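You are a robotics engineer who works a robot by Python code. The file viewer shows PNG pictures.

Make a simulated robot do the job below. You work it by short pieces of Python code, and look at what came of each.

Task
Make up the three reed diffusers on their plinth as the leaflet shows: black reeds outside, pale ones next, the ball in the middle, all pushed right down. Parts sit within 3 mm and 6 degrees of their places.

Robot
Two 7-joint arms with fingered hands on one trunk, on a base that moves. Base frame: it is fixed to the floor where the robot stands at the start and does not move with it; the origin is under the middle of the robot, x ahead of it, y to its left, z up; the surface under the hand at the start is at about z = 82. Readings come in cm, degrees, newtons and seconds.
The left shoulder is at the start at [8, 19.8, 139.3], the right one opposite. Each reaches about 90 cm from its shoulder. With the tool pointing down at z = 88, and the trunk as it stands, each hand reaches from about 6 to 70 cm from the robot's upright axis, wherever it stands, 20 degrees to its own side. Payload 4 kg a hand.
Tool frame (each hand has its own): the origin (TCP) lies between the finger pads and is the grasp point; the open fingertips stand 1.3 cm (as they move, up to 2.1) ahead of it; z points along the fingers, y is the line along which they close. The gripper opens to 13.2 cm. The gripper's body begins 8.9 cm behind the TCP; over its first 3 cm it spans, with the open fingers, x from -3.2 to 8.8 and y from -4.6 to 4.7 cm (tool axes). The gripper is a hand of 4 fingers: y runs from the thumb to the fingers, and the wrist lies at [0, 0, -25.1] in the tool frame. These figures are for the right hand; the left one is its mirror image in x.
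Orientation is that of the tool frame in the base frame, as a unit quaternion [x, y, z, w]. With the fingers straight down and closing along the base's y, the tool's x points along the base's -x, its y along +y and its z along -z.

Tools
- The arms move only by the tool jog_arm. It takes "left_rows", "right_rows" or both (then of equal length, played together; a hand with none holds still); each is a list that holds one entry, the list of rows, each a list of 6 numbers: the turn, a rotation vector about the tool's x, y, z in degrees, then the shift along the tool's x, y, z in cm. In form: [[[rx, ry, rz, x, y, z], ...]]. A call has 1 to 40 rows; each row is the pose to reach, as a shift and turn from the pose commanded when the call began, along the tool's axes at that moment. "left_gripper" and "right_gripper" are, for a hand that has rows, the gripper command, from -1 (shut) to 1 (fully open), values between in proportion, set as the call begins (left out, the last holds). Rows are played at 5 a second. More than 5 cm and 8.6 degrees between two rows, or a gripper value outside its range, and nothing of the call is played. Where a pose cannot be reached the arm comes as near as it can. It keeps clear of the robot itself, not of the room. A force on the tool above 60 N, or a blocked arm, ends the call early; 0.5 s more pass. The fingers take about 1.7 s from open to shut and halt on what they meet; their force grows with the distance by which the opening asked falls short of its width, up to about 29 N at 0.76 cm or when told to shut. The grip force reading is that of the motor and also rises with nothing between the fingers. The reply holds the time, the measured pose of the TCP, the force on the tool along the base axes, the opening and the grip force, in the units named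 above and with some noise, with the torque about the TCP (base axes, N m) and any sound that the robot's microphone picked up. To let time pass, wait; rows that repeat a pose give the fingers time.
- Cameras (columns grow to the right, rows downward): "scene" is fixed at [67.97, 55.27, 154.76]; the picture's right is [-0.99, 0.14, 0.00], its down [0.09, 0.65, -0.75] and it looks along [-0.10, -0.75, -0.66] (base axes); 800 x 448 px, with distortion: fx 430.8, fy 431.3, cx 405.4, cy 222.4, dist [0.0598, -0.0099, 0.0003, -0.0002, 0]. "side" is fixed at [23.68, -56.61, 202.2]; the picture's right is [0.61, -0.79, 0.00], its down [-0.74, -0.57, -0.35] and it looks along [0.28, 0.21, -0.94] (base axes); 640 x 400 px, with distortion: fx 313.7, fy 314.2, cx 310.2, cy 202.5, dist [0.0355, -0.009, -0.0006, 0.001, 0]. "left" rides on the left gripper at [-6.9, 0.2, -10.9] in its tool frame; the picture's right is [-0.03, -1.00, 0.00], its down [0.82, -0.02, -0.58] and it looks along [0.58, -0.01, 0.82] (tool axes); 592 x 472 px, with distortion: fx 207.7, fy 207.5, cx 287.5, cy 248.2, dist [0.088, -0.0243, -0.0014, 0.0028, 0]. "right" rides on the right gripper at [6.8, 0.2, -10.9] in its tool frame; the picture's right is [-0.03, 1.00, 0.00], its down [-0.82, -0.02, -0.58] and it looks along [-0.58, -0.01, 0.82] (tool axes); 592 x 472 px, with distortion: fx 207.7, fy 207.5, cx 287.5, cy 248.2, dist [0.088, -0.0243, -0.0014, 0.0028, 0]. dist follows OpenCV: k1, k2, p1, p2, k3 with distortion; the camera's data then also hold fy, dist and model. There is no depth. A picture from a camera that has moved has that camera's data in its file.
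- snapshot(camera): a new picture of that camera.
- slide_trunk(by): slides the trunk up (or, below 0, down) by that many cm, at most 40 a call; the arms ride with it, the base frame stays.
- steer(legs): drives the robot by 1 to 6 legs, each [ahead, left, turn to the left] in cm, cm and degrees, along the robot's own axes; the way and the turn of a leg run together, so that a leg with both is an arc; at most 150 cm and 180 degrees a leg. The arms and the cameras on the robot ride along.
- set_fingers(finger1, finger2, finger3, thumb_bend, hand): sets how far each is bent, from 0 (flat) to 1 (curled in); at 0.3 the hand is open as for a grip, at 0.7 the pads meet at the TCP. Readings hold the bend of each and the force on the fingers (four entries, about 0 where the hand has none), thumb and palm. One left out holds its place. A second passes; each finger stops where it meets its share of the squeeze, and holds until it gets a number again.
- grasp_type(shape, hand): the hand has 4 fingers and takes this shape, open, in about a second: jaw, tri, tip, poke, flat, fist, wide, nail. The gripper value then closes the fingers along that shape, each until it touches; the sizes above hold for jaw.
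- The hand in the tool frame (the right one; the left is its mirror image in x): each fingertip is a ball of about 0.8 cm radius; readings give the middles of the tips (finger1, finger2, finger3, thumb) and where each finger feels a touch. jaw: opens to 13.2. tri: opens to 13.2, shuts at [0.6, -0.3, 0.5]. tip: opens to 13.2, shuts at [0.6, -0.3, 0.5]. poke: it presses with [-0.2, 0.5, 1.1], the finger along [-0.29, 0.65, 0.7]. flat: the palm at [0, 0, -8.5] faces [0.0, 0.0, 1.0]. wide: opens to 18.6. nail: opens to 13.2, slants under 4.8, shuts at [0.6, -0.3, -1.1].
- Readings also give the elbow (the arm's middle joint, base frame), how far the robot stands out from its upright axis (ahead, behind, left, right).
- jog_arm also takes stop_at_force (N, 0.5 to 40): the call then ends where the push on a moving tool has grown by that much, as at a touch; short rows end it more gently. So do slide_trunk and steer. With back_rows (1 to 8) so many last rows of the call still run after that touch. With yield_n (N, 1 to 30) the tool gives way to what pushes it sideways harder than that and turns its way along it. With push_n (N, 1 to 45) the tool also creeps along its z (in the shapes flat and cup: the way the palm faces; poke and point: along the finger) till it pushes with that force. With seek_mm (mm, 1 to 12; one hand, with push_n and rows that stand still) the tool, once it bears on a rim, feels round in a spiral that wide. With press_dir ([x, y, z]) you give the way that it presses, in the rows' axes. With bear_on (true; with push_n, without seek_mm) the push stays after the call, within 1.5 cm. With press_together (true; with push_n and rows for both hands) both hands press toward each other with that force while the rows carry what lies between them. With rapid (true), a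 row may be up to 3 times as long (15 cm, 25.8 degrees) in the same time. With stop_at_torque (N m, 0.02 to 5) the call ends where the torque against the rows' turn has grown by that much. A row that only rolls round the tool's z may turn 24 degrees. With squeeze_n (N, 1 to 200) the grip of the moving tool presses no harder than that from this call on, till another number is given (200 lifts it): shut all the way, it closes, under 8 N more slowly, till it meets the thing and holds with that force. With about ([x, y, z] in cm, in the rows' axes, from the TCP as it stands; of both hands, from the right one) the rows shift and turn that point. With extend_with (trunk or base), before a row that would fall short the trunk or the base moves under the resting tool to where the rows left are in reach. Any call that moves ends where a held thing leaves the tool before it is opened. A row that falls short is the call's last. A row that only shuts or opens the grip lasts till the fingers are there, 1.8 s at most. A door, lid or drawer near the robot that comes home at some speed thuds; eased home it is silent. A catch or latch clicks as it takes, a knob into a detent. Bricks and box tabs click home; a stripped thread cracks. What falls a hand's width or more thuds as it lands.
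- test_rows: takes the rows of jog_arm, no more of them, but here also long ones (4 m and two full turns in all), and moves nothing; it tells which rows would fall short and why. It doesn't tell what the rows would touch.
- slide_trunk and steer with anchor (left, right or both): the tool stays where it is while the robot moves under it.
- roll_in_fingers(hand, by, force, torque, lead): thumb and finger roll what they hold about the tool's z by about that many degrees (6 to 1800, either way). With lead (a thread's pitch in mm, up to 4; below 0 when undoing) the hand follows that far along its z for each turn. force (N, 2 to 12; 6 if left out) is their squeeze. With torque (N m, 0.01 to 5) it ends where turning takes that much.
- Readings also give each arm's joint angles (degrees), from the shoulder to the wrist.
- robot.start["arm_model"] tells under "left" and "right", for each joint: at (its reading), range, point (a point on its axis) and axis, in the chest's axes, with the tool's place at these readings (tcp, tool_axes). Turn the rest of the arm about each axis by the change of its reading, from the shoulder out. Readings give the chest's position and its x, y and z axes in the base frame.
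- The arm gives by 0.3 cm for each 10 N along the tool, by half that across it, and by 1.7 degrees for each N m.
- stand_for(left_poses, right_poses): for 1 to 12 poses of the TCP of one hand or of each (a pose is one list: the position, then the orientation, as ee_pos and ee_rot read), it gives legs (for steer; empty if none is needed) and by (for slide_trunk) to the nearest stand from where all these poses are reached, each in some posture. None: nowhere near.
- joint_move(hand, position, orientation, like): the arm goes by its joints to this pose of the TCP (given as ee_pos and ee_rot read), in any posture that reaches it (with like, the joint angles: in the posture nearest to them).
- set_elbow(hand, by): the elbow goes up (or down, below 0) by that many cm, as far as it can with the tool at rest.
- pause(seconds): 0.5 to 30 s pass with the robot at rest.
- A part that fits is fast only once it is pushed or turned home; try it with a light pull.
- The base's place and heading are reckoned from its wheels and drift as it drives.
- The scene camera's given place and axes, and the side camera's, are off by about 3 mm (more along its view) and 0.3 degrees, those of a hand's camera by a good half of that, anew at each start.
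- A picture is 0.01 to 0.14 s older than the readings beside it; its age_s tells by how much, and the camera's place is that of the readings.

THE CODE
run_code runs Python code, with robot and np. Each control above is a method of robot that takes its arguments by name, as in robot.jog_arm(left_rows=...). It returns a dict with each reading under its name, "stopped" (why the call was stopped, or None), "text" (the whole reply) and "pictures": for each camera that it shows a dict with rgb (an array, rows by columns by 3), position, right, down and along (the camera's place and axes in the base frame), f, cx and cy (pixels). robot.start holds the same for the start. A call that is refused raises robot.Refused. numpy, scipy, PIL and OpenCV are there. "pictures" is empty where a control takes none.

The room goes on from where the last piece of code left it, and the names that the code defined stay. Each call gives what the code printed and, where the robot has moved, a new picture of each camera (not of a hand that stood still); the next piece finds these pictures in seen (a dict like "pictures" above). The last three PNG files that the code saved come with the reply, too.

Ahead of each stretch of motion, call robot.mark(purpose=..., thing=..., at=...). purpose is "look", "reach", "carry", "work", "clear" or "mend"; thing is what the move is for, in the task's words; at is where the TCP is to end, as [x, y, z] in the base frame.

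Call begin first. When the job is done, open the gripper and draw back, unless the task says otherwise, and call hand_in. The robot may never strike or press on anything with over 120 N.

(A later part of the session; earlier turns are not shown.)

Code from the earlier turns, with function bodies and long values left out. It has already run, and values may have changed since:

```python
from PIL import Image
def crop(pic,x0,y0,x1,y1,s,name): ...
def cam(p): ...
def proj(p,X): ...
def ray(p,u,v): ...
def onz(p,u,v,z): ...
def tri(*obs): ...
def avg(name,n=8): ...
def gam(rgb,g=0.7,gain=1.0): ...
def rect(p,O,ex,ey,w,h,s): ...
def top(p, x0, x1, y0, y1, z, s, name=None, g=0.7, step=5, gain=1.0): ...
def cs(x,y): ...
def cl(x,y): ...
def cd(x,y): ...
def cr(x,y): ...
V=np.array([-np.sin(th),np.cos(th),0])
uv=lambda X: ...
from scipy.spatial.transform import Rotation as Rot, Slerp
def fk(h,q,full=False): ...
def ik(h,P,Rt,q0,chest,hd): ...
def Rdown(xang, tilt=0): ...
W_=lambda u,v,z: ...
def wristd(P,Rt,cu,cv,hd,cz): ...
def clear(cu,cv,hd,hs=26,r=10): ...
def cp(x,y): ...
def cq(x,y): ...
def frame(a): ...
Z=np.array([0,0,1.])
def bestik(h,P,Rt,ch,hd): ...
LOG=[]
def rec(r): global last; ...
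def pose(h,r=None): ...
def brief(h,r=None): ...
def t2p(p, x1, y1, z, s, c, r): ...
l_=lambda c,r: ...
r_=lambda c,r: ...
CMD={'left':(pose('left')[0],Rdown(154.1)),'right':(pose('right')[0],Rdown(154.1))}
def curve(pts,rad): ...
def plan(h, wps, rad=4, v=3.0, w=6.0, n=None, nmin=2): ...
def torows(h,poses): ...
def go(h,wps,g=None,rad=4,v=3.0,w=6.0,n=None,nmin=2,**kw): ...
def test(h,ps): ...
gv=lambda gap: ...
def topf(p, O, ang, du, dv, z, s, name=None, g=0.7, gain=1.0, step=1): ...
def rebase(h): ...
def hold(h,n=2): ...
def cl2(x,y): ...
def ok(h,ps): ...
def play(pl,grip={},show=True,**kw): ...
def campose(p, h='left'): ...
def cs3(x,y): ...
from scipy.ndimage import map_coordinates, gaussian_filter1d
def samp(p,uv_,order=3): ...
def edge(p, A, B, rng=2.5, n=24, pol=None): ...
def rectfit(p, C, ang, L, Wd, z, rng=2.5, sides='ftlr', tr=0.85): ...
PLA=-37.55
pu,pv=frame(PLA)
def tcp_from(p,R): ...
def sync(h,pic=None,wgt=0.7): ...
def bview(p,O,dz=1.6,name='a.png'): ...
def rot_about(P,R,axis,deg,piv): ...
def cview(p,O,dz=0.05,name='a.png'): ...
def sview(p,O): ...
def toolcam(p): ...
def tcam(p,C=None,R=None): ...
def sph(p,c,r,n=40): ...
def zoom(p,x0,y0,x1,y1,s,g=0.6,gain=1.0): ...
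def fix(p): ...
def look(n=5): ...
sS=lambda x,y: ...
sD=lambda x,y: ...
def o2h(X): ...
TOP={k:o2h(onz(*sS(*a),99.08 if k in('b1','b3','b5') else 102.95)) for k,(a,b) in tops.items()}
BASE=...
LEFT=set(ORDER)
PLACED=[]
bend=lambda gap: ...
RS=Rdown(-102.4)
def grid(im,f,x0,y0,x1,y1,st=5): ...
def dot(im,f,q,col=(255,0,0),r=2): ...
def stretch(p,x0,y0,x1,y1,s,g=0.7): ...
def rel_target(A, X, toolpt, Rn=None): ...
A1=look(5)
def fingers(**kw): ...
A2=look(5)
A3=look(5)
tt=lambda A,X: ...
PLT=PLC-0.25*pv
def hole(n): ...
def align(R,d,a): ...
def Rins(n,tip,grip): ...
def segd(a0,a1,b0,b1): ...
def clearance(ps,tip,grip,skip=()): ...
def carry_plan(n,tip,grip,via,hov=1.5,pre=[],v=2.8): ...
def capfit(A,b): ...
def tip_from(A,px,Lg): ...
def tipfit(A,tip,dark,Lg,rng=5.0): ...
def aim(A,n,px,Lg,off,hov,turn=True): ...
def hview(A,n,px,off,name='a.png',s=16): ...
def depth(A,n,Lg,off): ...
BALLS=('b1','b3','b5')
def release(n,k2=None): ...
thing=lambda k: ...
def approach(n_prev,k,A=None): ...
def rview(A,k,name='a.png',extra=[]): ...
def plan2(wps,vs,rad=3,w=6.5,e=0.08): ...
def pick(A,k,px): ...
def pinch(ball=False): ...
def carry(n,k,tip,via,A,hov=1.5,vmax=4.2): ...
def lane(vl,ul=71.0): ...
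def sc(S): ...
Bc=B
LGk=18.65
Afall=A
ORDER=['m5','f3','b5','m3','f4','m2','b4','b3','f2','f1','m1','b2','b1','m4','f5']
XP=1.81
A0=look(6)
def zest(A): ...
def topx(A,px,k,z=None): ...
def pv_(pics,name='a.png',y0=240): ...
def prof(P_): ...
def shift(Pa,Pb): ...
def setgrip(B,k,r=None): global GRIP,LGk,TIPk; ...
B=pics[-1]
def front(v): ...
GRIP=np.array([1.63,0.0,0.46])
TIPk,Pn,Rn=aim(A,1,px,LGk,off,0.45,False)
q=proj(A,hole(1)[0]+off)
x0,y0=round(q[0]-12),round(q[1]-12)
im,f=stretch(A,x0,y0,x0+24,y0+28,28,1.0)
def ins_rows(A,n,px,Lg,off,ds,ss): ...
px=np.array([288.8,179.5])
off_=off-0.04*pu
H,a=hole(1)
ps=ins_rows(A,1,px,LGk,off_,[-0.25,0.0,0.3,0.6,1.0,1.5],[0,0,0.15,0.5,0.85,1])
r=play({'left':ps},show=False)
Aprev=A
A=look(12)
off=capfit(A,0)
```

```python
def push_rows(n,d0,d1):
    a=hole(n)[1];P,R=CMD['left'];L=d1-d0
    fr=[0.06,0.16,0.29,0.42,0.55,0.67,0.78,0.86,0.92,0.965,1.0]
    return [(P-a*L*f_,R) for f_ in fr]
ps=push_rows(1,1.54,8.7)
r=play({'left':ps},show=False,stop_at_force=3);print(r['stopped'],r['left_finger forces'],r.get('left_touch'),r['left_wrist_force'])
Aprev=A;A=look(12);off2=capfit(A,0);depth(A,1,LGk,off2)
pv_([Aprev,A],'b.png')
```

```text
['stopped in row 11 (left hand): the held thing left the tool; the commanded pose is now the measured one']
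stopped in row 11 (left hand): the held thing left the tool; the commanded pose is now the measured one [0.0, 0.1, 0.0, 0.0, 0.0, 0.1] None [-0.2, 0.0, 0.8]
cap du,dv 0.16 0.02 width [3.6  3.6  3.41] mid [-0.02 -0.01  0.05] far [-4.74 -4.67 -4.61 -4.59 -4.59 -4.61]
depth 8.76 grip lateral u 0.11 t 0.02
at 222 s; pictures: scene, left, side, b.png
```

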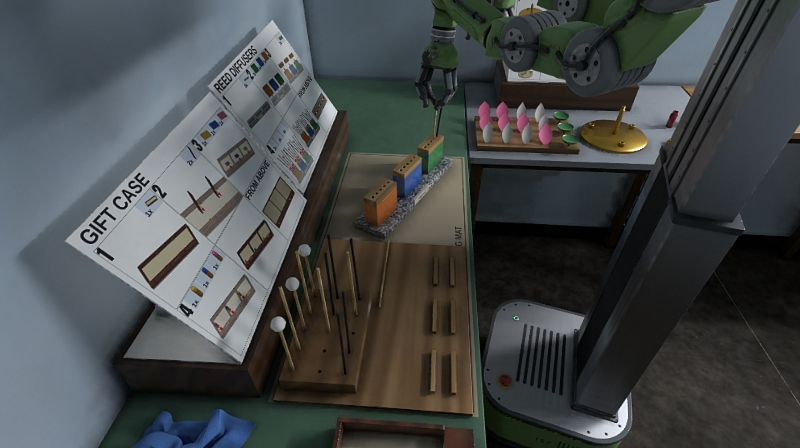

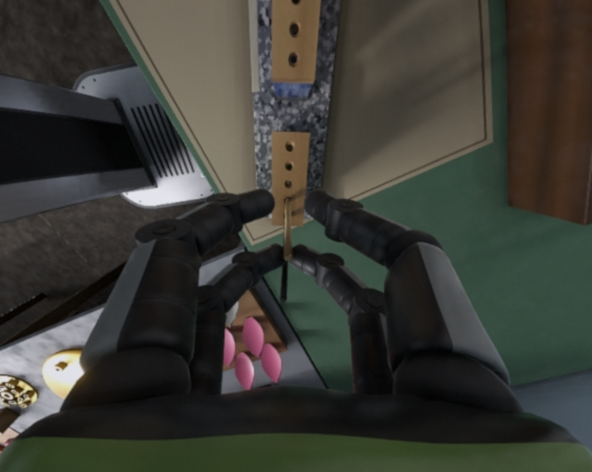

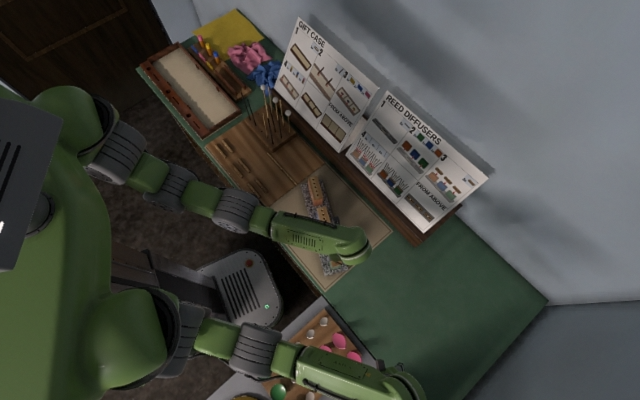

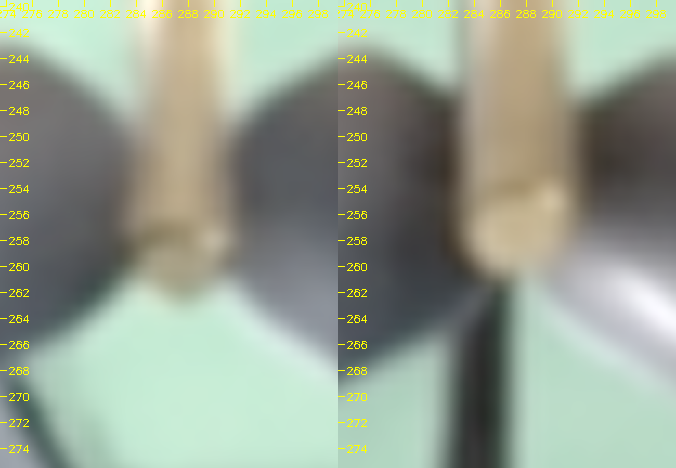

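```python
PLACED.append(1)
from scipy.optimize import least_squares
def ballfit(A,X,rad=1.2,rng=0.45,show=None,arc=None):
    C=np.array(A['position']);d=X-C;D=np.linalg.norm(d);w=d/D;al=np.arcsin(rad/D)
    img=np.asarray(A['rgb'],float);ch=img[...,2]
    for it in range(3):
        e1=np.cross(w,A['down']);e1/=np.linalg.norm(e1);e2=np.cross(w,e1);W=[];G=[];Q=[]
        rg=rng if it==0 else 0.2
        for th in np.radians(np.arange(0,360,6)):
            s=al*np.linspace(1-rg,1+rg,81);dirs=np.cos(s)[:,None]*w+np.sin(s)[:,None]*(np.cos(th)*e1+np.sin(th)*e2)
            q=proj(A,C+10*dirs);pr=map_coordinates(ch,[q[:,1],q[:,0]],order=1,mode='nearest')
            st=np.linalg.norm(q[1]-q[0]);g=-gaussian_filter1d(pr,0.6/st,order=1)/st
            i=int(np.argmax(g))
            if 3<i<77 and pr[max(0,i-int(2/st))]>70 and g[i]>6: W.append(dirs[i]);G.append(g[i]);Q.append(q[i])
        W=np.array(W)
        fn=lambda p:np.arccos(np.clip(W@((w+p[0]*e1+p[1]*e2)/np.linalg.norm(w+p[0]*e1+p[1]*e2)),-1,1))-p[2]
        s=least_squares(fn,[0,0,al],loss='cauchy',f_scale=0.002);w=w+s.x[0]*e1+s.x[1]*e2;w/=np.linalg.norm(w);al=s.x[2]
    inl=np.abs(s.fun)<0.004
    if show:
        q=proj(A,C+10*w);m=int(al*260)+6;x0,y0=round(q[0]-m),round(q[1]-m)
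        im,f=stretch(A,x0,y0,x0+2*m,y0+2*m,max(1,int(400/(2*m))));dot(im,f,np.array(Q)[inl],(0,255,0),1)
        if (~inl).any(): dot(im,f,np.array(Q)[~inl],(255,0,0),1)
        dot(im,f,q);Image.fromarray(im).save(show)
    return C,w,al,int(inl.sum())
for kb,ps_ in dict(b5=[A0,B,Bc,A1,A3,Afall],b3=[Afall,A1,A2,A3,Bc,B],b1=[Afall,A1,A3,Bc]).items():
    M=np.zeros((3,3));bb=np.zeros(3);rs=[]
    for P_ in ps_:
        try: C,w,al,ni=ballfit(P_,TOP[kb])
        except Exception as e: print('x');continue
        print(kb,ni,uv(C+w*1.2/np.sin(al)),uv(C+w*(98.78-C[2])/w[2]))
        if ni>28: Mi=np.eye(3)-np.outer(w,w);M+=Mi;bb+=Mi@C;rs.append((C,al))
    if len(rs)>1:
        X=np.linalg.solve(M,bb);print('=>',kb,uv(X),[round(np.linalg.norm(X-C)*np.sin(al),3) for C,al in rs])
```

```text
b5 44 [77.59 31.07 98.14] [77.16 31.06 98.78]
b5 44 [77.48 31.08 98.13] [77.03 31.1  98.78]
b5 52 [77.26 30.82 98.01] [77.01 31.08 98.78]
b5 17 [ 76.51  31.83 100.03] [77.01 31.07 98.78]
b5 14 [ 76.3   31.79 101.09] [76.94 30.77 98.78]
b5 35 [78.54 31.7  96.  ] [76.96 31.01 98.78]
=> b5 [77.04 31.06 98.78] [np.float64(1.145), np.float64(1.148), np.float64(1.137), np.float64(1.067)]
b3 60 [77.81 22.91 97.67] [77.16 23.04 98.78]
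b3 46 [77.39 21.89 98.07] [77.1  22.75 98.78]
b3 29 [77.36 21.92 98.08] [77.08 22.76 98.78]
x
b3 5 [ 73.29  31.5  109.16] [75.63 19.15 98.78]
b3 17 [ 76.1   23.67 100.4 ] [77.23 22.7  98.78]
=> b3 [76.99 23.07 99.05] [np.float64(1.128), np.float64(1.12), np.float64(1.122)]
b1 51 [78.17 14.31 97.32] [77.31 15.01 98.78]
b1 45 [77.47 13.68 98.25] [77.25 14.63 98.78]
b1 47 [77.4  14.21 98.24] [77.24 14.88 98.78]
b1 45 [77.63 13.58 97.83] [77.31 14.99 98.78]
=> b1 [77.2  15.12 98.97] [np.float64(1.115), np.float64(1.136), np.float64(1.157), np.float64(1.113)]
at 222 s; pictures: none, as the robot has not moved
```

```python
for k_,(a_,b_) in dict(b5=(77.02,31.07),b3=(77.1,23.05),b1=(77.25,15.05)).items(): TOP[k_]=W_(a_,b_,98.87)
def approach(n_prev,k,A,sq=2.5,gap=None,first=2):
    CMD['left']=(0.5*(A['tcp']+pose('left')[0]),CMD['left'][1])
    P,R=CMD['left'];a=hole(n_prev)[1];ball=k in BALLS
    E=TOP[k]+(XP-0.6)*V+(0.55 if ball else -0.65)*Z;q=uv(E)
    up=P+a*(106.8-P[2])/a[2]
    mid=W_(70,min(0,q[1]-12),108)
    wps=[(up,R),(mid,Rdown(-112)),(np.r_[E[:2],107.4]-1.6*V,RS),(E-0.9*V+1.6*Z,RS),(E-0.8*V,RS),(E,RS)]
    ps=plan2(wps,[2.0,3.0,4.3,2.8,1.5,0.7,0.6],rad=2.5,e=0.08)
    ps=hold('left',first)+ps
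    robot.mark(purpose='clear' if first else 'reach',thing=thing(ORDER[n_prev]) if first else thing(k),at=[float(x) for x in (up if first else E+0.6*V)])
    print(len(ps));return ps,E
ps,E=approach(1,'b5',A,first=0)
print(np.array([uv(p) for p,_ in ps]))
```

```text
30
[[ 55.95 -38.88 103.15]
 [ 55.88 -39.03 104.59]
 [ 56.3  -37.8  106.74]
 [ 57.33 -34.94 106.93]
 [ 58.41 -31.97 107.02]
 [ 59.52 -28.91 107.12]
 [ 60.66 -25.76 107.21]
 [ 61.84 -22.5  107.31]
 [ 63.06 -19.14 107.42]
 [ 64.32 -15.67 107.52]
 [ 65.61 -12.1  107.63]
 [ 66.95  -8.41 107.74]
 [ 68.33  -4.6  107.86]
 [ 69.72  -0.66 107.96]
 [ 70.78   3.39 107.93]
 [ 71.67   7.29 107.86]
 [ 72.52  11.01 107.78]
 [ 73.33  14.55 107.72]
 [ 74.1   17.92 107.65]
 [ 74.84  21.14 107.59]
 [ 75.54  24.21 107.53]
 [ 76.21  27.13 107.47]
 [ 76.82  29.85 107.02]
 [ 77.02  30.96 104.85]
 [ 77.02  31.18 102.84]
 [ 77.02  31.34 101.25]
 [ 77.02  31.44 100.13]
 [ 77.02  31.78  99.52]
 [ 77.02  32.16  99.42]
 [ 77.02  32.28  99.42]]
at 222 s; pictures: none, as the robot has not moved
```

```python
def letgo(n,gap):
    robot.mark(purpose='clear',thing=thing(ORDER[n]),at=[float(x) for x in CMD['left'][0]])
    r=play({'left':hold('left',1)},{'left':gv(gap)},show=False)
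    print('let go',r['time'],r['left_finger_gap'],r['left_finger forces'],r.get('left_touch'))
    if n not in PLACED: PLACED.append(n)
letgo(1,1.7);Ar=look(8)
n=2;k='b5'
ps,E=approach(1,k,Ar,first=0)
if ok('left',ps): r=play({'left':ps},{'left':gv(3.3)},squeeze_n=2.5)
A0=look(6);C,w,al,ni=ballfit(A0,TOP[k],1.13,show='a.png');X=C+w*(TOP[k][2]+A0['tcp'][2]-zest(A0)-C[2])/w[2];print(ni,uv(X),tt(A0,X),np.sin(al)*np.linalg.norm(X-C))
im,f=stretch(Ar,262,180,312,310,7,0.7);grid(im,f,262,180,312,310,10)
for j in (0,1):
    H,a=hole(j);dot(im,f,proj(Ar,H+off2+a*(20.1-(8.6 if j==0 else 8.45))))
Image.fromarray(im).save('b.png')
```

```text
let go 223.8 1.67 [0.0, 0.1, 0.1, 0.0, 0.0, 0.0] None
30
left t 231.0 stop None P [81.77 15.33 99.21] xang -101.8 z [-0.0044, -0.001, -1.0] F [-0.1, -0.4, -0.8] gap 3.33 grip 0.1 q [42.2, 49.6, 18.7, 18.9, 146.5, 105.8, -61.8]
   err [-0.38  0.34 -0.21] [-0.05  0.25  0.63]
37 [76.89 30.97 98.86] [ 1.59 -0.23  0.33] 1.1423292056623646
at 231 s; pictures: scene, left, side, a.png, b.png
```

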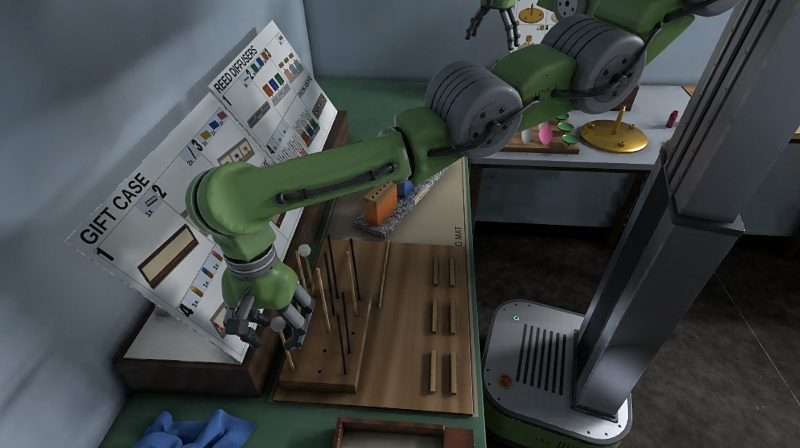

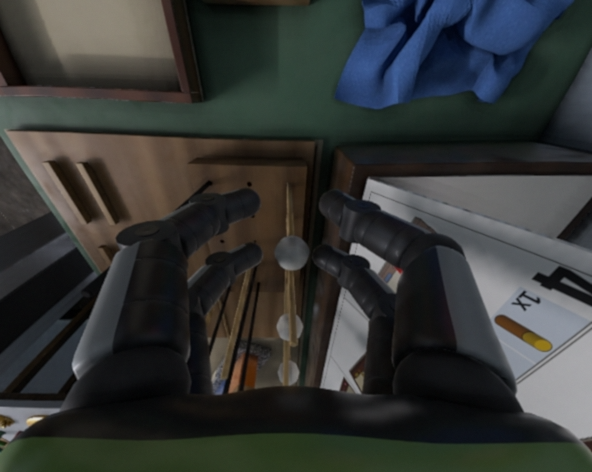

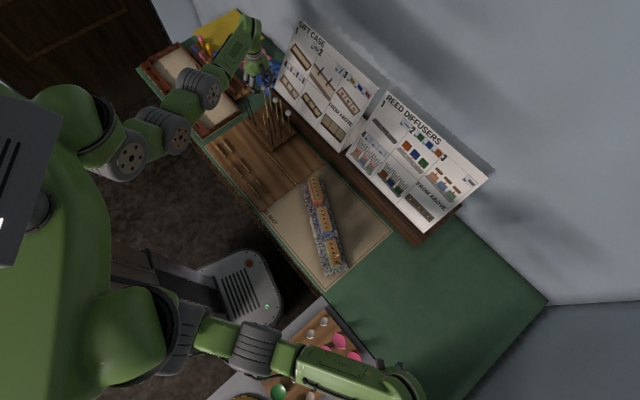

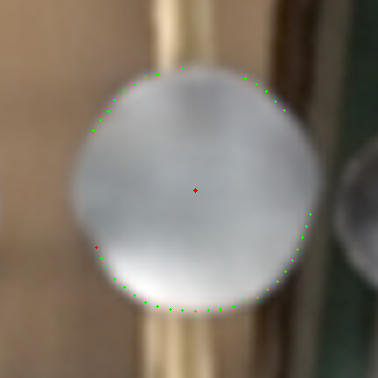

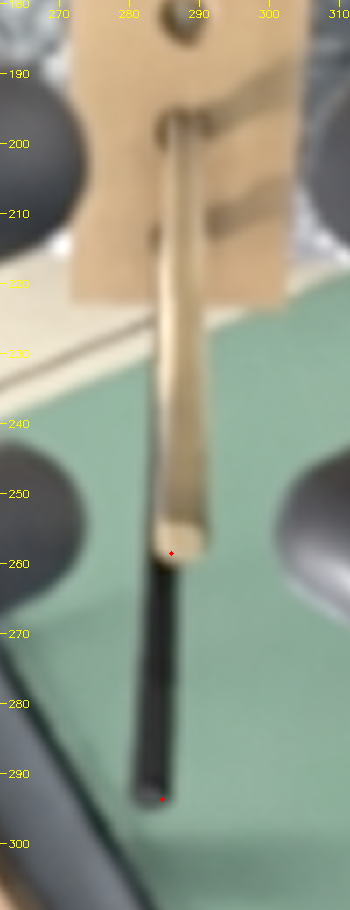

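```python
def balltool(A,k,show=None):
    C,w,al,ni=ballfit(A,TOP[k],1.13,show=show);X=C+w*(98.87+A['tcp'][2]-zest(A)-C[2])/w[2];t=tt(A,X);TOP[k]=X
    print('ball',ni,uv(X),'tool',t,'r %.3f'%(np.sin(al)*np.linalg.norm(X-C)));return t
t_=balltool(A0,k);P,R=CMD['left'];Pn=P+R@(t_-[XP,0,0.55])
go('left',[(Pn,R)],v=0.6,show=False);B=look(6);t_=balltool(B,k,'a.png')
def pinch(fmin=1.2,tmax=5):
    r=rec(robot.set_fingers(hand='left',finger2=0.72,finger3=0.72));t0=r['time']
    while min(r['left_finger forces'][1:3])<fmin and r['time']-t0<tmax:
        print('  ..',r['time'],r['left_finger forces'][1:3],r['left_fingertips'][1][1],r['left_fingertips'][2][1])
        r=rec(robot.pause(seconds=0.5))
    print('pinch',r['time'],r['left_finger forces'],r['left_fingertips'][1:3],r.get('left_touch'))
    return r
if np.abs(t_-[XP,0,0.55]).max()<0.2:
    r=pinch();B=look(6);t_=balltool(B,k,'b.png')
```

```text
ball 37 [76.89 30.97 98.86] tool [ 1.59 -0.23  0.33] r 1.142
ball 40 [76.81 31.01 98.84] tool [1.75 0.12 0.51] r 1.149
  .. 232.6 [0.0, 0.1] 2.33 -2.26
  .. 233.1 [0.0, 0.0] 2.24 -2.25
  .. 233.6 [0.0, 0.0] 2.12 -2.08
  .. 234.1 [0.0, 0.0] 1.99 -2.07
  .. 234.7 [0.1, 0.1] 1.98 -1.91
  .. 235.2 [0.2, 0.3] 1.98 -1.91
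  .. 235.7 [0.4, 0.3] 1.98 -1.91
  .. 236.2 [0.5, 0.2] 1.98 -1.91
  .. 236.7 [0.3, 0.3] 1.98 -1.91
  .. 237.2 [0.2, 0.3] 1.98 -1.91
pinch 237.7 [0.0, 0.3, 0.3, 0.0, 0.0, 0.0] [[1.8, 1.98, 0.51], [1.73, -1.91, 0.49]] None
ball 31 [76.86 31.02 98.85] tool [1.73 0.04 0.49] r 1.153
at 238 s; pictures: scene, left, side, a.png, b.png
```

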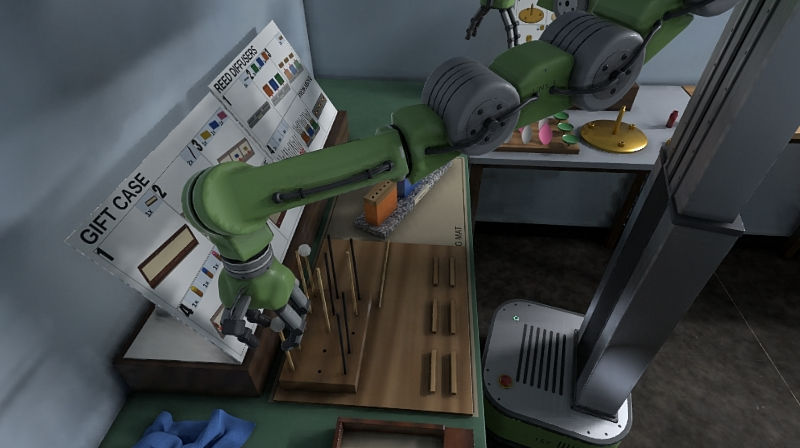

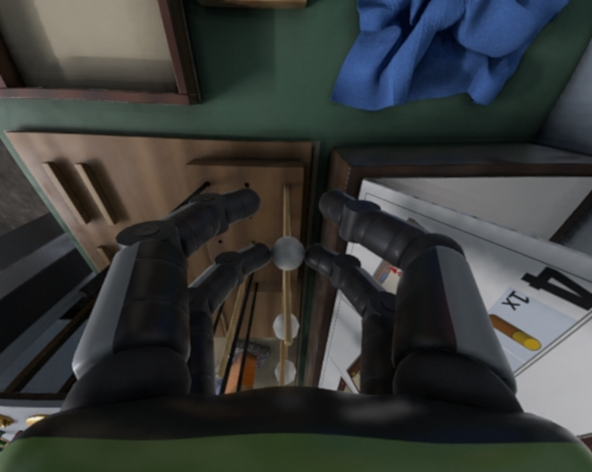

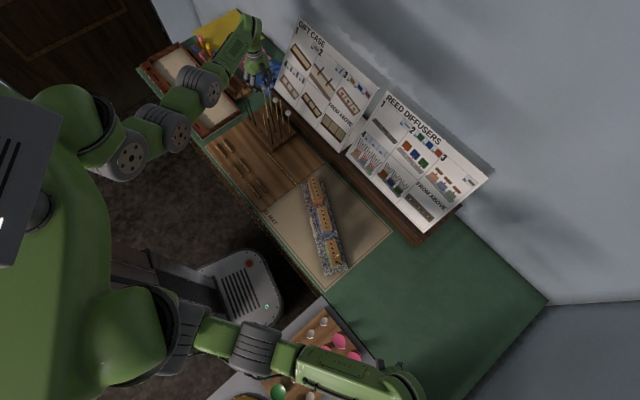

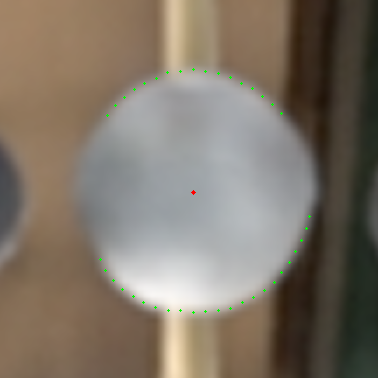

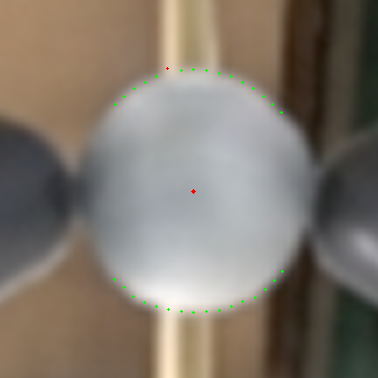

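```python
r=fingers(finger2=0.72,finger3=0.72);print(r['time'],r['left_gripper_force']);B=look(6);t_=balltool(B,k,'b.png')
```

```text
bend [0.6, 0.64, 0.64, 0.6] forces [0.0, 0.3, 0.2, 0.0, 0.0, 0.0] tips [[1.8, 1.98, 0.51], [1.73, -1.91, 0.49]] touch None F [0.4, -0.6, 0.2] None
238.6 0.2
ball 37 [76.85 31.02 98.85] tool [1.73 0.05 0.49] r 1.152
at 239 s; pictures: scene, side, b.png
```

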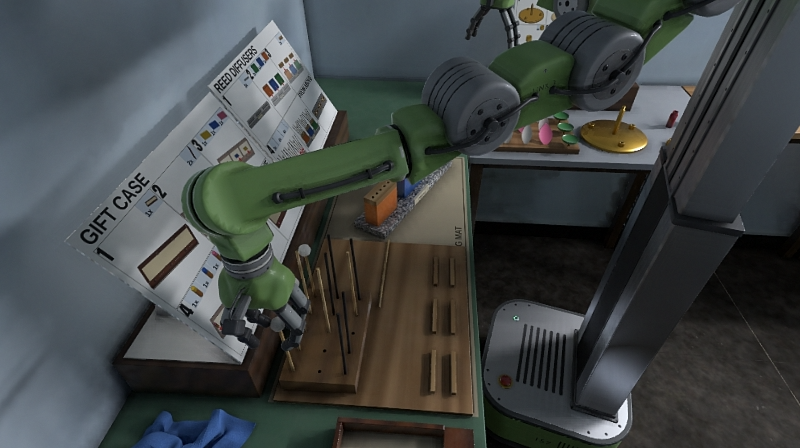

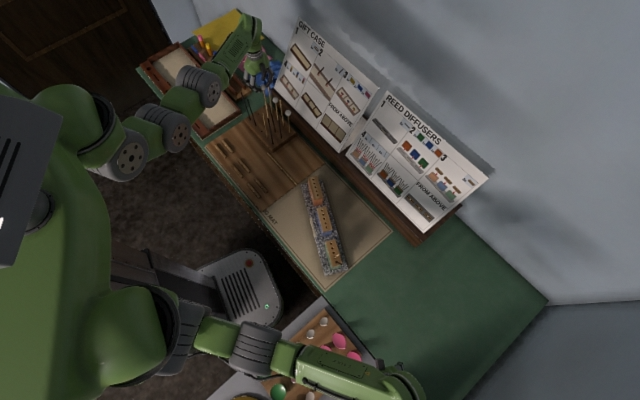

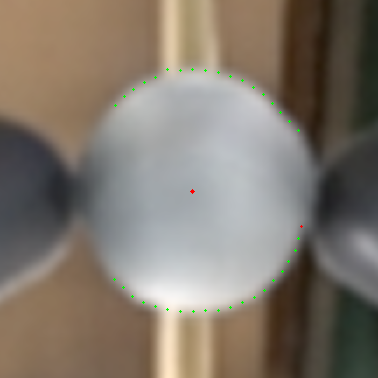

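```python
r=play({'left':hold('left',1)},show=False,squeeze_n=6);print(r['time'],r['left_finger forces'],r.get('left_touch'))
if min(r['left_finger forces'][1:3])<1.5:
    r=fingers(finger2=0.72,finger3=0.72);print(r['time'],r['left_gripper_force'])
B=look(6);t_=balltool(B,k,'b.png')
```

```text
238.9 [0.0, 0.3, 0.3, 0.0, 0.0, 0.1] [None, [1.71, 1.06, 0.44], [1.78, -1.11, 0.48], None]
bend [0.6, 0.64, 0.64, 0.6] forces [0.1, 0.8, 0.9, 0.0, 0.0, 0.1] tips [[1.77, 1.81, 0.58], [1.82, -1.78, 0.63]] touch [None, [1.69, 1.11, 0.38], [1.66, -1.08, 0.49], None] F [0.1, -0.4, 0.3] None
239.8 0.8
ball 35 [76.86 31.05 98.85] tool [1.7  0.05 0.5 ] r 1.149
at 240 s; pictures: scene, side, b.png
```

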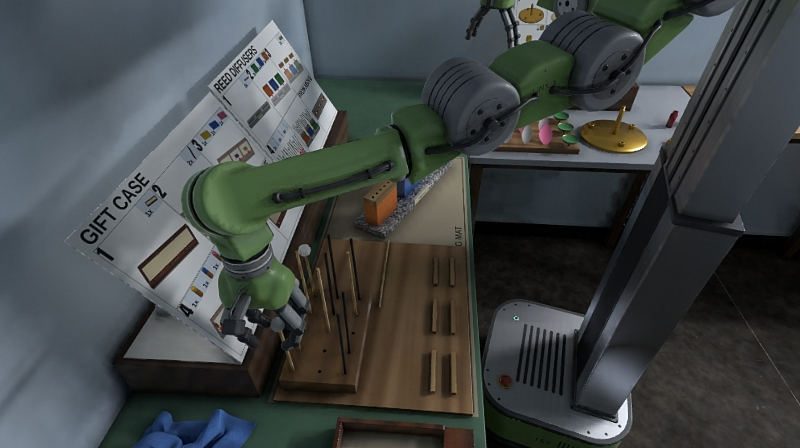

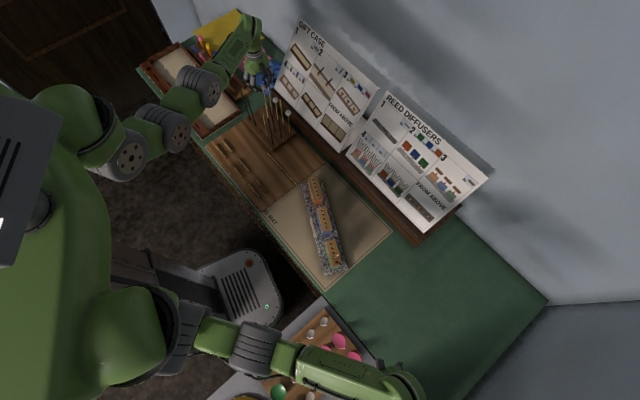

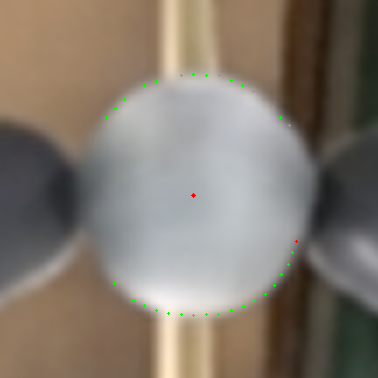

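```python
r=play({'left':hold('left',1)},show=False,squeeze_n=14)
r=fingers(finger2=0.72,finger3=0.72);B=look(6);t_=balltool(B,k)
def setball(B,k,t_):
    global GRIP,LGk,TIPk
    GRIP=t_.copy();LGk=16.0
    bt=tt(B,BASE[k]);d_=(bt-GRIP)/np.linalg.norm(bt-GRIP);TIPk=GRIP+LGk*d_;print('grip',GRIP,'tip',TIPk)
setball(B,k,t_)
via=[(W_(75.5,29.6,88.8),1.8),(W_(72,26.6,89.2),2.2),(W_(67.8,23.0,89.8),2.4),(W_(64.3,19.8,90.3),2.6),(W_(64.3,12,91),3.8),(W_(67,0,93.8),4.2)]
def carry(n,k,tip,via,A,hov=1.5,vmax=4.2,lift=6.3,go_=True):
    H,a=hole(n);Rn=Rins(n,tip,GRIP);Rv=Rdown(PLA-90)
    CMD['left']=(0.5*(A['tcp']+pose('left')[0]),CMD['left'][1]);P,R=CMD['left']
    ax=(TOP[k]-BASE[k])/np.linalg.norm(TOP[k]-BASE[k])
    wps=[(P+lift*ax,R)];vs=[1.5,1.6]
    for X,v_ in via: wps.append((np.array(X)-R@tip,R));vs.append(v_)
    if n<10: wps.append((PLT+15*pv+94.8*Z-Rv@tip,Rv));vs.append(vmax)
    X=H+3.0*a+(2.5 if n<10 else 2.0)*pv;X[2]=max(X[2],94.5)
    wps.append((X-Rn@tip,Rn));vs.append(2.2);wps.append((H+hov*a-Rn@tip,Rn));vs.append(1.5)
    ps=plan2(wps,vs);LEFT.discard(k);cl=clearance(ps,tip,GRIP);print(len(ps),cl)
    if not go_: return ps
    robot.mark(purpose='carry',thing=thing(k),at=[float(x) for x in ps[-1][0]])
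    if min(cl.values())>0.6 and ok('left',ps): return play({'left':ps})
    print('NOT MOVED')
ps=carry(2,k,TIPk,via,B,go_=False);print(np.array([uv(p) for p,_ in ps[:14]]),ok('left',ps))
```

```text
bend [0.6, 0.68, 0.69, 0.6] forces [0.1, 1.4, 1.3, 0.0, 0.0, 0.1] tips [[1.83, 1.14, 0.6], [1.8, -1.12, 0.56]] touch [None, [1.44, 0.52, 0.33], [1.46, -0.59, 0.34], None] F [-0.4, -1.5, 1.1] None
ball 54 [76.86 31.41 98.87] tool [1.19 0.04 0.48] r 1.211
grip [1.19 0.04 0.48] tip [ 1.56  0.06 16.48]
34 {1: 1.38, 'caps': 1.5, 'b4': 2.33, 'm3': 2.48}
[[ 76.93  32.59  99.62]
 [ 76.94  32.61 100.45]
 [ 76.94  32.65 101.81]
 [ 76.94  32.67 103.35]
 [ 76.78  32.51 104.89]
 [ 75.85  31.52 105.4 ]
 [ 74.55  30.31 105.41]
 [ 73.07  29.03 105.57]
 [ 71.46  27.65 105.77]
 [ 69.77  26.21 106.01]
 [ 68.04  24.7  106.25]
 [ 66.25  23.1  106.51]
 [ 64.82  21.08 106.78]
 [ 64.36  18.38 107.05]] True
at 241 s; pictures: scene, side
```

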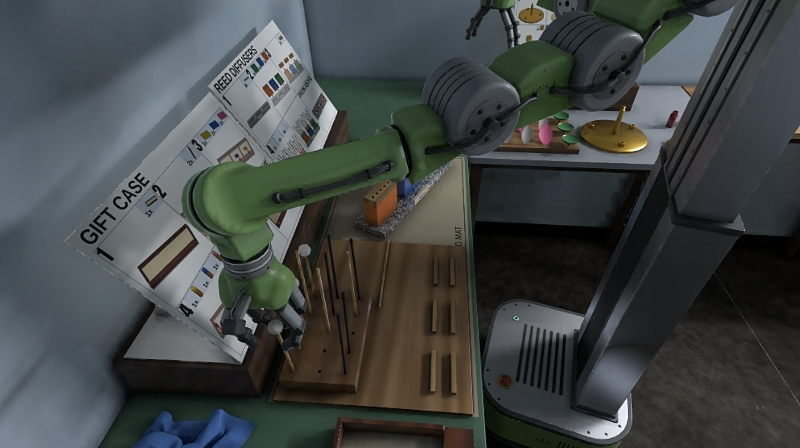

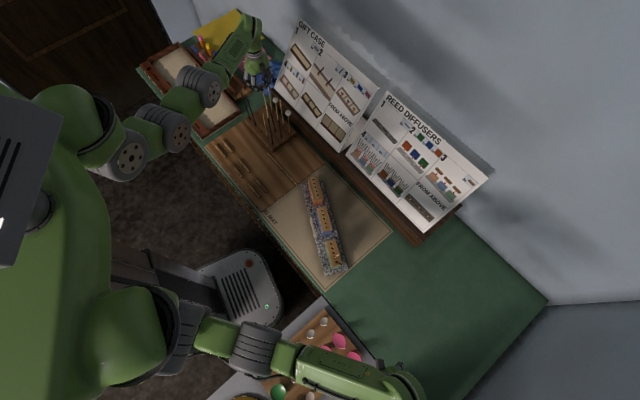

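```python
LEFT.add('b5')
for r in LOG[-4:]:
    print(r['time'],np.round(r['left_ee_pos'],2),r['left_bend'],r['left_finger forces'][:4],r['left_fingertips'][1:3],r.get('left_touch'),r['left_gripper_force'],r['left_wrist_force'])
im,f=stretch(B,230,170,345,300,7,0.7);grid(im,f,230,170,345,300,10);Image.fromarray(im).save('a.png')
for i,r in enumerate(LOG[:62]):
    if r['left_gripper_force']>1 or r['right_gripper_force']>1: print(i,r['time'],r['left_shape'],r['left_finger_gap'],r['left_finger forces'][:4],r['left_gripper_force'],r['right_gripper_force'],r['left_fingertips'][1][1],r.get('left_touch'))
```

```text
238.9 [82.18 15.33 99.38] [0.6, 0.64, 0.64, 0.6] [0.0, 0.3, 0.3, 0.0] [[1.8, 1.98, 0.51], [1.73, -1.91, 0.49]] [None, [1.71, 1.06, 0.44], [1.78, -1.11, 0.48], None] 0.7 [0.3, -0.6, 1.0]
239.8 [82.18 15.32 99.39] [0.6, 0.64, 0.64, 0.6] [0.1, 0.8, 0.9, 0.0] [[1.77, 1.81, 0.58], [1.82, -1.78, 0.63]] [None, [1.69, 1.11, 0.38], [1.66, -1.08, 0.49], None] 0.8 [0.1, -0.4, 0.3]
240.1 [82.18 15.32 99.39] [0.6, 0.64, 0.64, 0.6] [0.1, 0.9, 0.8, 0.0] [[1.77, 1.81, 0.58], [1.82, -1.78, 0.63]] [None, [1.63, 1.07, 0.41], [1.81, -1.14, 0.47], None] 1.0 [0.2, -0.6, 1.1]
241.2 [82.17 15.28 99.35] [0.6, 0.68, 0.69, 0.6] [0.1, 1.4, 1.3, 0.0] [[1.83, 1.14, 0.6], [1.8, -1.12, 0.56]] [None, [1.44, 0.52, 0.33], [1.46, -0.59, 0.34], None] 0.5 [-0.4, -1.5, 1.1]
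3 12.2 jaw 5.99 [0.0, 0.0, 0.0, 0.0] 0.1 29.1 3.79 None
4 14.2 jaw 5.99 [0.0, 0.0, 0.0, 0.0] 0.0 29.1 3.79 None
5 19.1 jaw 5.99 [0.0, 0.1, 0.0, 0.1] 0.1 29.1 3.79 None
6 20.7 jaw 5.99 [0.0, 0.0, 0.0, 0.0] 0.1 28.6 3.79 None
11 31.4 jaw 3.14 [12.5, 12.7, 11.6, 0.0] 16.1 0.0 2.22 [[-1.87, 1.9, 0.45], [1.76, 1.77, 0.42], [1.76, -1.76, 0.49], [-1.8, -1.86, 0.44]]
12 35.2 jaw 3.11 [14.6, 15.0, 13.9, 0.1] 15.8 0.0 2.22 [[-1.95, 1.96, 0.53], [1.84, 1.78, 0.51], [1.82, -1.8, 0.55], [-1.77, -1.75, 0.49]]
13 36.2 jaw 3.11 [14.7, 14.9, 14.0, 0.0] 16.1 0.0 2.22 [[-1.84, 1.9, 0.45], [1.78, 1.77, 0.51], [1.72, -1.81, 0.47], [-1.74, -1.83, 0.43]]
14 38.0 jaw 3.1 [14.8, 15.1, 14.0, 0.0] 16.0 0.1 2.22 [[-1.83, 1.94, 0.49], [1.82, 1.77, 0.48], [1.91, -1.71, 0.48], [-1.78, -1.7, 0.51]]
15 39.5 jaw 3.14 [15.9, 16.0, 14.0, 0.0] 16.2 0.0 2.22 [[-1.78, 1.81, 0.45], [1.86, 1.77, 0.47], [1.86, -1.77, 0.52], [-1.85, -1.71, 0.56]]
16 41.0 jaw 3.14 [16.1, 14.4, 13.4, 0.1] 16.3 0.1 2.22 [[-1.92, 1.9, 0.47], [1.88, 1.88, 0.46], [1.9, -1.86, 0.44], [-1.8, -1.71, 0.52]]
17 43.0 jaw 3.14 [16.8, 14.4, 13.5, 0.0] 16.0 0.0 2.38 [[-1.98, 1.89, 0.5], [1.86, 1.84, 0.54], [1.87, -1.7, 0.55], [-1.84, -1.67, 0.42]]
18 44.2 jaw 3.14 [17.5, 15.5, 13.3, 0.0] 16.0 0.0 2.38 [[-1.83, 1.89, 0.53], [1.81, 1.9, 0.55], [1.92, -1.64, 0.44], [-1.72, -1.64, 0.42]]
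21 53.5 jaw 2.99 [14.2, 14.6, 13.5, 0.0] 15.5 0.0 2.34 [[-1.9, 1.94, 0.52], [1.87, 1.88, 0.47], [1.9, -1.7, 0.47], [-1.78, -1.67, 0.5]]
22 59.0 jaw 2.99 [14.6, 14.1, 13.7, 0.0] 15.6 0.0 2.34 [[-1.9, 1.93, 0.51], [1.83, 1.86, 0.51], [1.89, -1.81, 0.53], [-1.9, -1.69, 0.54]]
23 59.7 jaw 2.99 [14.6, 14.2, 13.6, 0.0] 15.8 0.1 2.34 [[-1.93, 1.92, 0.49], [1.77, 1.8, 0.5], [1.84, -1.76, 0.44], [-1.88, -1.65, 0.57]]
24 61.0 jaw 3.03 [14.5, 16.4, 15.5, 0.0] 15.5 0.2 2.34 [[-1.89, 1.97, 0.48], [1.85, 1.74, 0.5], [1.96, -1.72, 0.53], [-1.87, -1.65, 0.48]]
25 61.7 jaw 3.03 [14.6, 16.0, 15.2, 0.1] 15.4 0.0 2.34 [[-1.86, 1.91, 0.49], [1.8, 1.85, 0.45], [1.89, -1.81, 0.4], [-1.91, -1.65, 0.49]]
26 63.6 jaw 3.06 [15.6, 15.7, 15.3, 0.0] 15.9 0.0 2.34 [[-1.8, 1.91, 0.52], [1.8, 1.8, 0.45], [1.95, -1.83, 0.52], [-1.91, -1.69, 0.56]]
27 64.7 jaw 3.05 [16.8, 16.8, 14.7, 0.0] 15.9 0.1 2.34 [[-1.9, 1.84, 0.53], [1.84, 1.86, 0.47], [1.86, -1.77, 0.54], [-1.95, -1.58, 0.51]]
30 74.3 jaw 2.99 [9.4, 10.4, 9.8, 0.0] 16.3 0.2 2.34 [[-1.89, 1.94, 0.47], [1.86, 1.77, 0.49], [1.76, -1.78, 0.48], [-1.8, -1.69, 0.45]]
31 81.1 jaw 3.06 [13.4, 13.8, 13.1, 0.0] 16.1 0.0 2.26 [[-1.94, 1.87, 0.49], [1.82, 1.72, 0.47], [1.82, -1.75, 0.49], [-1.82, -1.67, 0.49]]
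32 82.0 jaw 3.08 [14.7, 14.5, 13.9, 0.1] 15.9 0.1 2.26 [[-1.77, 1.93, 0.49], [1.81, 1.83, 0.42], [1.9, -1.91, 0.5], [-1.81, -1.69, 0.55]]
33 83.7 jaw 3.13 [15.1, 15.0, 14.8, 0.0] 16.3 0.0 2.27 [[-1.83, 1.92, 0.34], [1.7, 1.93, 0.44], [1.79, -1.81, 0.48], [-1.76, -1.63, 0.42]]
34 86.0 jaw 3.14 [15.8, 14.3, 14.6, 0.0] 16.4 0.1 2.24 [[-1.93, 1.88, 0.41], [1.74, 1.82, 0.51], [1.77, -1.82, 0.51], [-1.78, -1.71, 0.5]]
35 87.3 jaw 3.18 [16.6, 15.3, 14.1, 0.0] 16.0 0.1 2.35 [[-1.83, 1.87, 0.4], [1.81, 1.93, 0.48], [1.77, -1.61, 0.46], [-1.85, -1.68, 0.5]]
38 96.9 jaw 3.34 [9.2, 7.6, 7.8, 0.0] 18.0 0.1 2.36 [[-1.8, 1.85, 0.4], [1.98, 1.8, 0.38], [1.71, -1.8, 0.41], [-1.96, -1.81, 0.49]]
39 100.8 jaw 3.2 [16.5, 15.0, 15.1, 0.0] 18.3 0.2 2.33 [[-1.8, 1.72, 0.51], [1.8, 1.79, 0.39], [1.87, -1.79, 0.41], [-1.89, -1.95, 0.41]]
40 101.6 jaw 3.2 [16.4, 14.9, 15.0, 0.1] 18.3 0.1 2.33 [[-1.85, 1.7, 0.53], [1.78, 1.78, 0.43], [1.79, -1.78, 0.42], [-2.02, -1.89, 0.48]]
41 103.5 jaw 3.23 [17.3, 15.5, 15.4, 0.0] 18.0 0.1 2.33 [[-1.84, 1.83, 0.49], [1.75, 1.82, 0.42], [1.83, -1.84, 0.39], [-1.93, -1.79, 0.5]]
42 104.7 jaw 3.25 [19.3, 17.7, 15.5, 0.0] 17.8 0.0 2.33 [[-1.74, 1.75, 0.56], [1.83, 1.77, 0.41], [1.8, -1.8, 0.42], [-1.94, -1.84, 0.59]]
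45 115.9 jaw 3.37 [4.5, 4.8, 4.5, 0.1] 18.0 0.2 2.4 [[-1.82, 1.83, 0.47], [1.82, 1.78, 0.56], [1.89, -1.8, 0.51], [-1.74, -1.72, 0.51]]
46 123.3 jaw 3.3 [14.8, 15.8, 15.2, 0.0] 18.4 0.0 2.29 [[-1.87, 1.76, 0.37], [1.78, 1.81, 0.37], [1.83, -1.85, 0.45], [-1.77, -1.72, 0.43]]
47 124.1 jaw 3.31 [15.2, 15.2, 15.1, 0.1] 17.8 0.0 2.29 [[-1.86, 1.8, 0.4], [1.84, 1.78, 0.44], [1.84, -1.83, 0.42], [-1.79, -1.75, 0.41]]
48 126.0 jaw 3.31 [16.7, 15.6, 15.6, 0.0] 18.0 0.1 2.29 [[-1.74, 1.72, 0.37], [1.76, 1.79, 0.51], [1.84, -1.8, 0.47], [-1.85, -1.81, 0.42]]
49 127.2 jaw 3.32 [18.6, 17.8, 16.0, 0.0] 18.2 0.1 2.29 [[-1.77, 1.92, 0.37], [1.83, 1.9, 0.47], [1.84, -1.79, 0.36], [-1.72, -1.65, 0.41]]
52 139.7 fingers 10.85 [0.0, 6.0, 5.7, 0.0] 5.5 0.2 5.22 [None, [1.78, 4.66, 0.71], [1.77, -4.64, 0.67], None]
53 146.4 fingers 10.85 [0.1, 5.6, 5.7, 0.0] 5.4 0.2 5.22 [None, [1.81, 4.61, 0.72], [1.87, -4.6, 0.67], None]
54 148.6 fingers 10.85 [0.0, 6.7, 6.2, 0.0] 6.4 0.0 5.22 [None, [1.97, 4.65, 0.72], [1.88, -4.56, 0.73], None]
55 149.4 fingers 10.85 [0.1, 6.0, 6.8, 0.0] 6.4 0.0 5.22 [None, [1.93, 4.5, 0.63], [1.87, -4.63, 0.73], None]
60 160.0 fingers 1.8 [0.0, 5.4, 5.4, 0.0] 5.0 0.1 0.83 [None, [1.84, 0.21, 0.36], [1.8, -0.29, 0.49], None]
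61 161.6 fingers 1.8 [0.0, 6.2, 6.1, 0.0] 6.1 0.1 0.83 [None, [1.88, 0.19, 0.36], [1.76, -0.27, 0.44], None]
at 241 s; pictures: a.png
```

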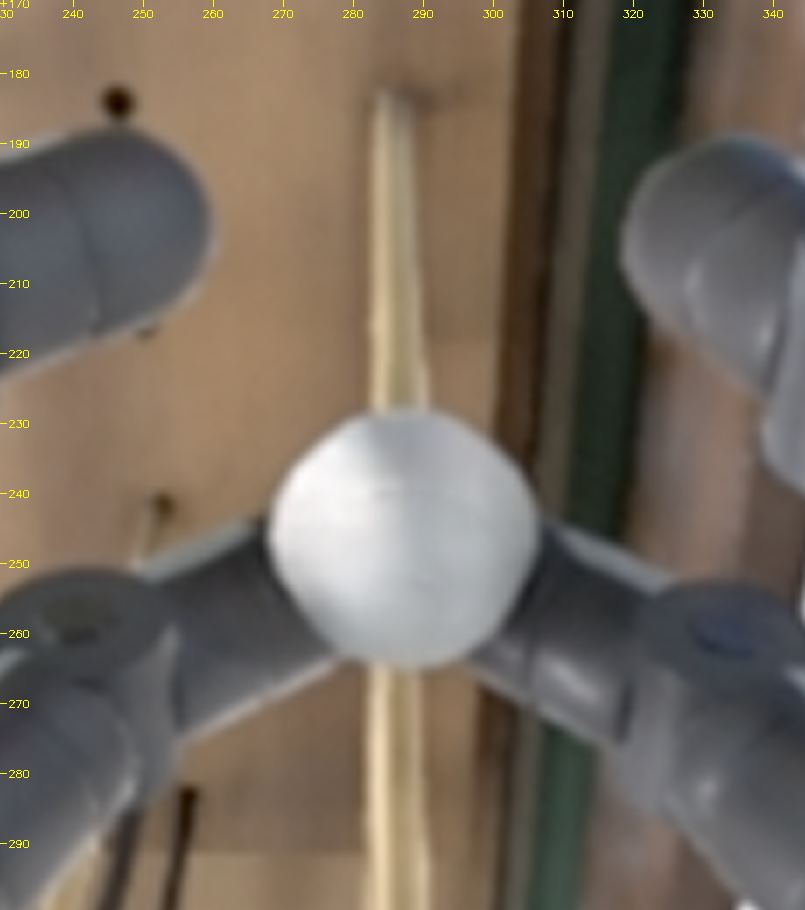

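```python
robot.mark(purpose='mend',thing='ball reed',at=[float(x) for x in CMD['left'][0]])
r=play({'left':hold('left',1)},{'left':gv(3.2)},show=False,squeeze_n=7);print(r['time'],r['left_finger_gap'],r['left_finger forces'])
RB=1.128;ZB=99.07
def balltool(A,k,show=None,X0=None):
    C,w,al,ni=ballfit(A,TOP[k] if X0 is None else X0,1.13,show=show)
    X1=C+w*(ZB+A['tcp'][2]-zest(A)-C[2])/w[2];X2=C+w*RB/np.sin(al);X=0.5*(X1+X2);TOP[k]=X
    print('ball',ni,uv(X),'tool by z',tt(A,X1),'by size',tt(A,X2));return tt(A,X)
B=look(16);t_=balltool(B,k,'a.png')
```

```text
242.5 3.0 [0.0, 0.0, 0.0, 0.0, 0.0, 0.0]
ball 34 [76.88 31.58 98.99] tool by z [1.01 0.01 0.29] by size [1.07 0.01 0.38]
at 243 s; pictures: scene, left, side, a.png
```

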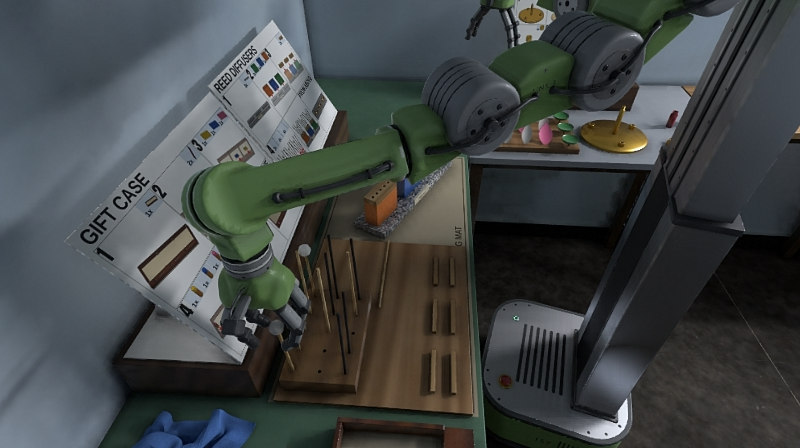

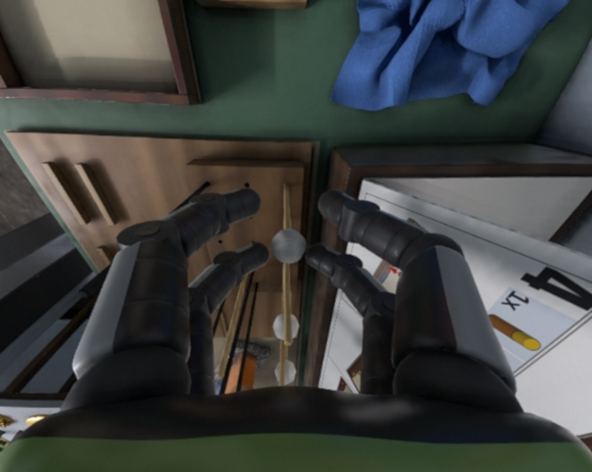

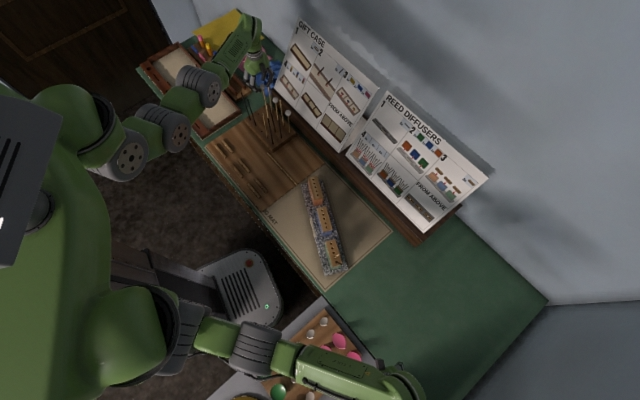

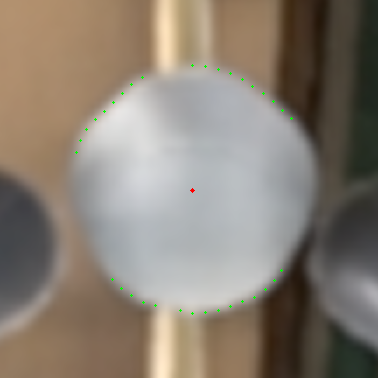

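```python
BT=np.array([1.8,0.02,0.55])
P,R=CMD['left'];Pn=P+R@(t_-BT)
robot.mark(purpose='mend',thing='ball reed',at=[float(x) for x in Pn])
go('left',[(Pn,R)],v=0.6,show=False);B=look(16);t_=balltool(B,k,'a.png')
TL=[]
def pinch(fmin=0.6,tmax=4,num=0.72):
    TL.clear()
    r=rec(robot.set_fingers(hand='left',finger2=num,finger3=num));t0=r['time']
    while min(r['left_finger forces'][1:3])<fmin and r['time']-t0<tmax:
        print('  ..',r['time'],r['left_finger forces'][1:3],r['left_fingertips'][1][1],r['left_fingertips'][2][1])
        r=rec(robot.pause(seconds=0.5))
    print('pinch',r['time'],r['left_finger forces'],r['left_fingertips'][1:3],r.get('left_touch'))
    return r
if np.abs(t_-BT)[[0,2]].max()<0.1:
    r=pinch();B=look(16);t_=balltool(B,k,'b.png')
```

```text
ball 33 [76.82 31.68 99.07] tool by z [1.6  0.03 0.48] by size [1.66 0.02 0.56]
at 243 s; pictures: scene, left, side, a.png
```

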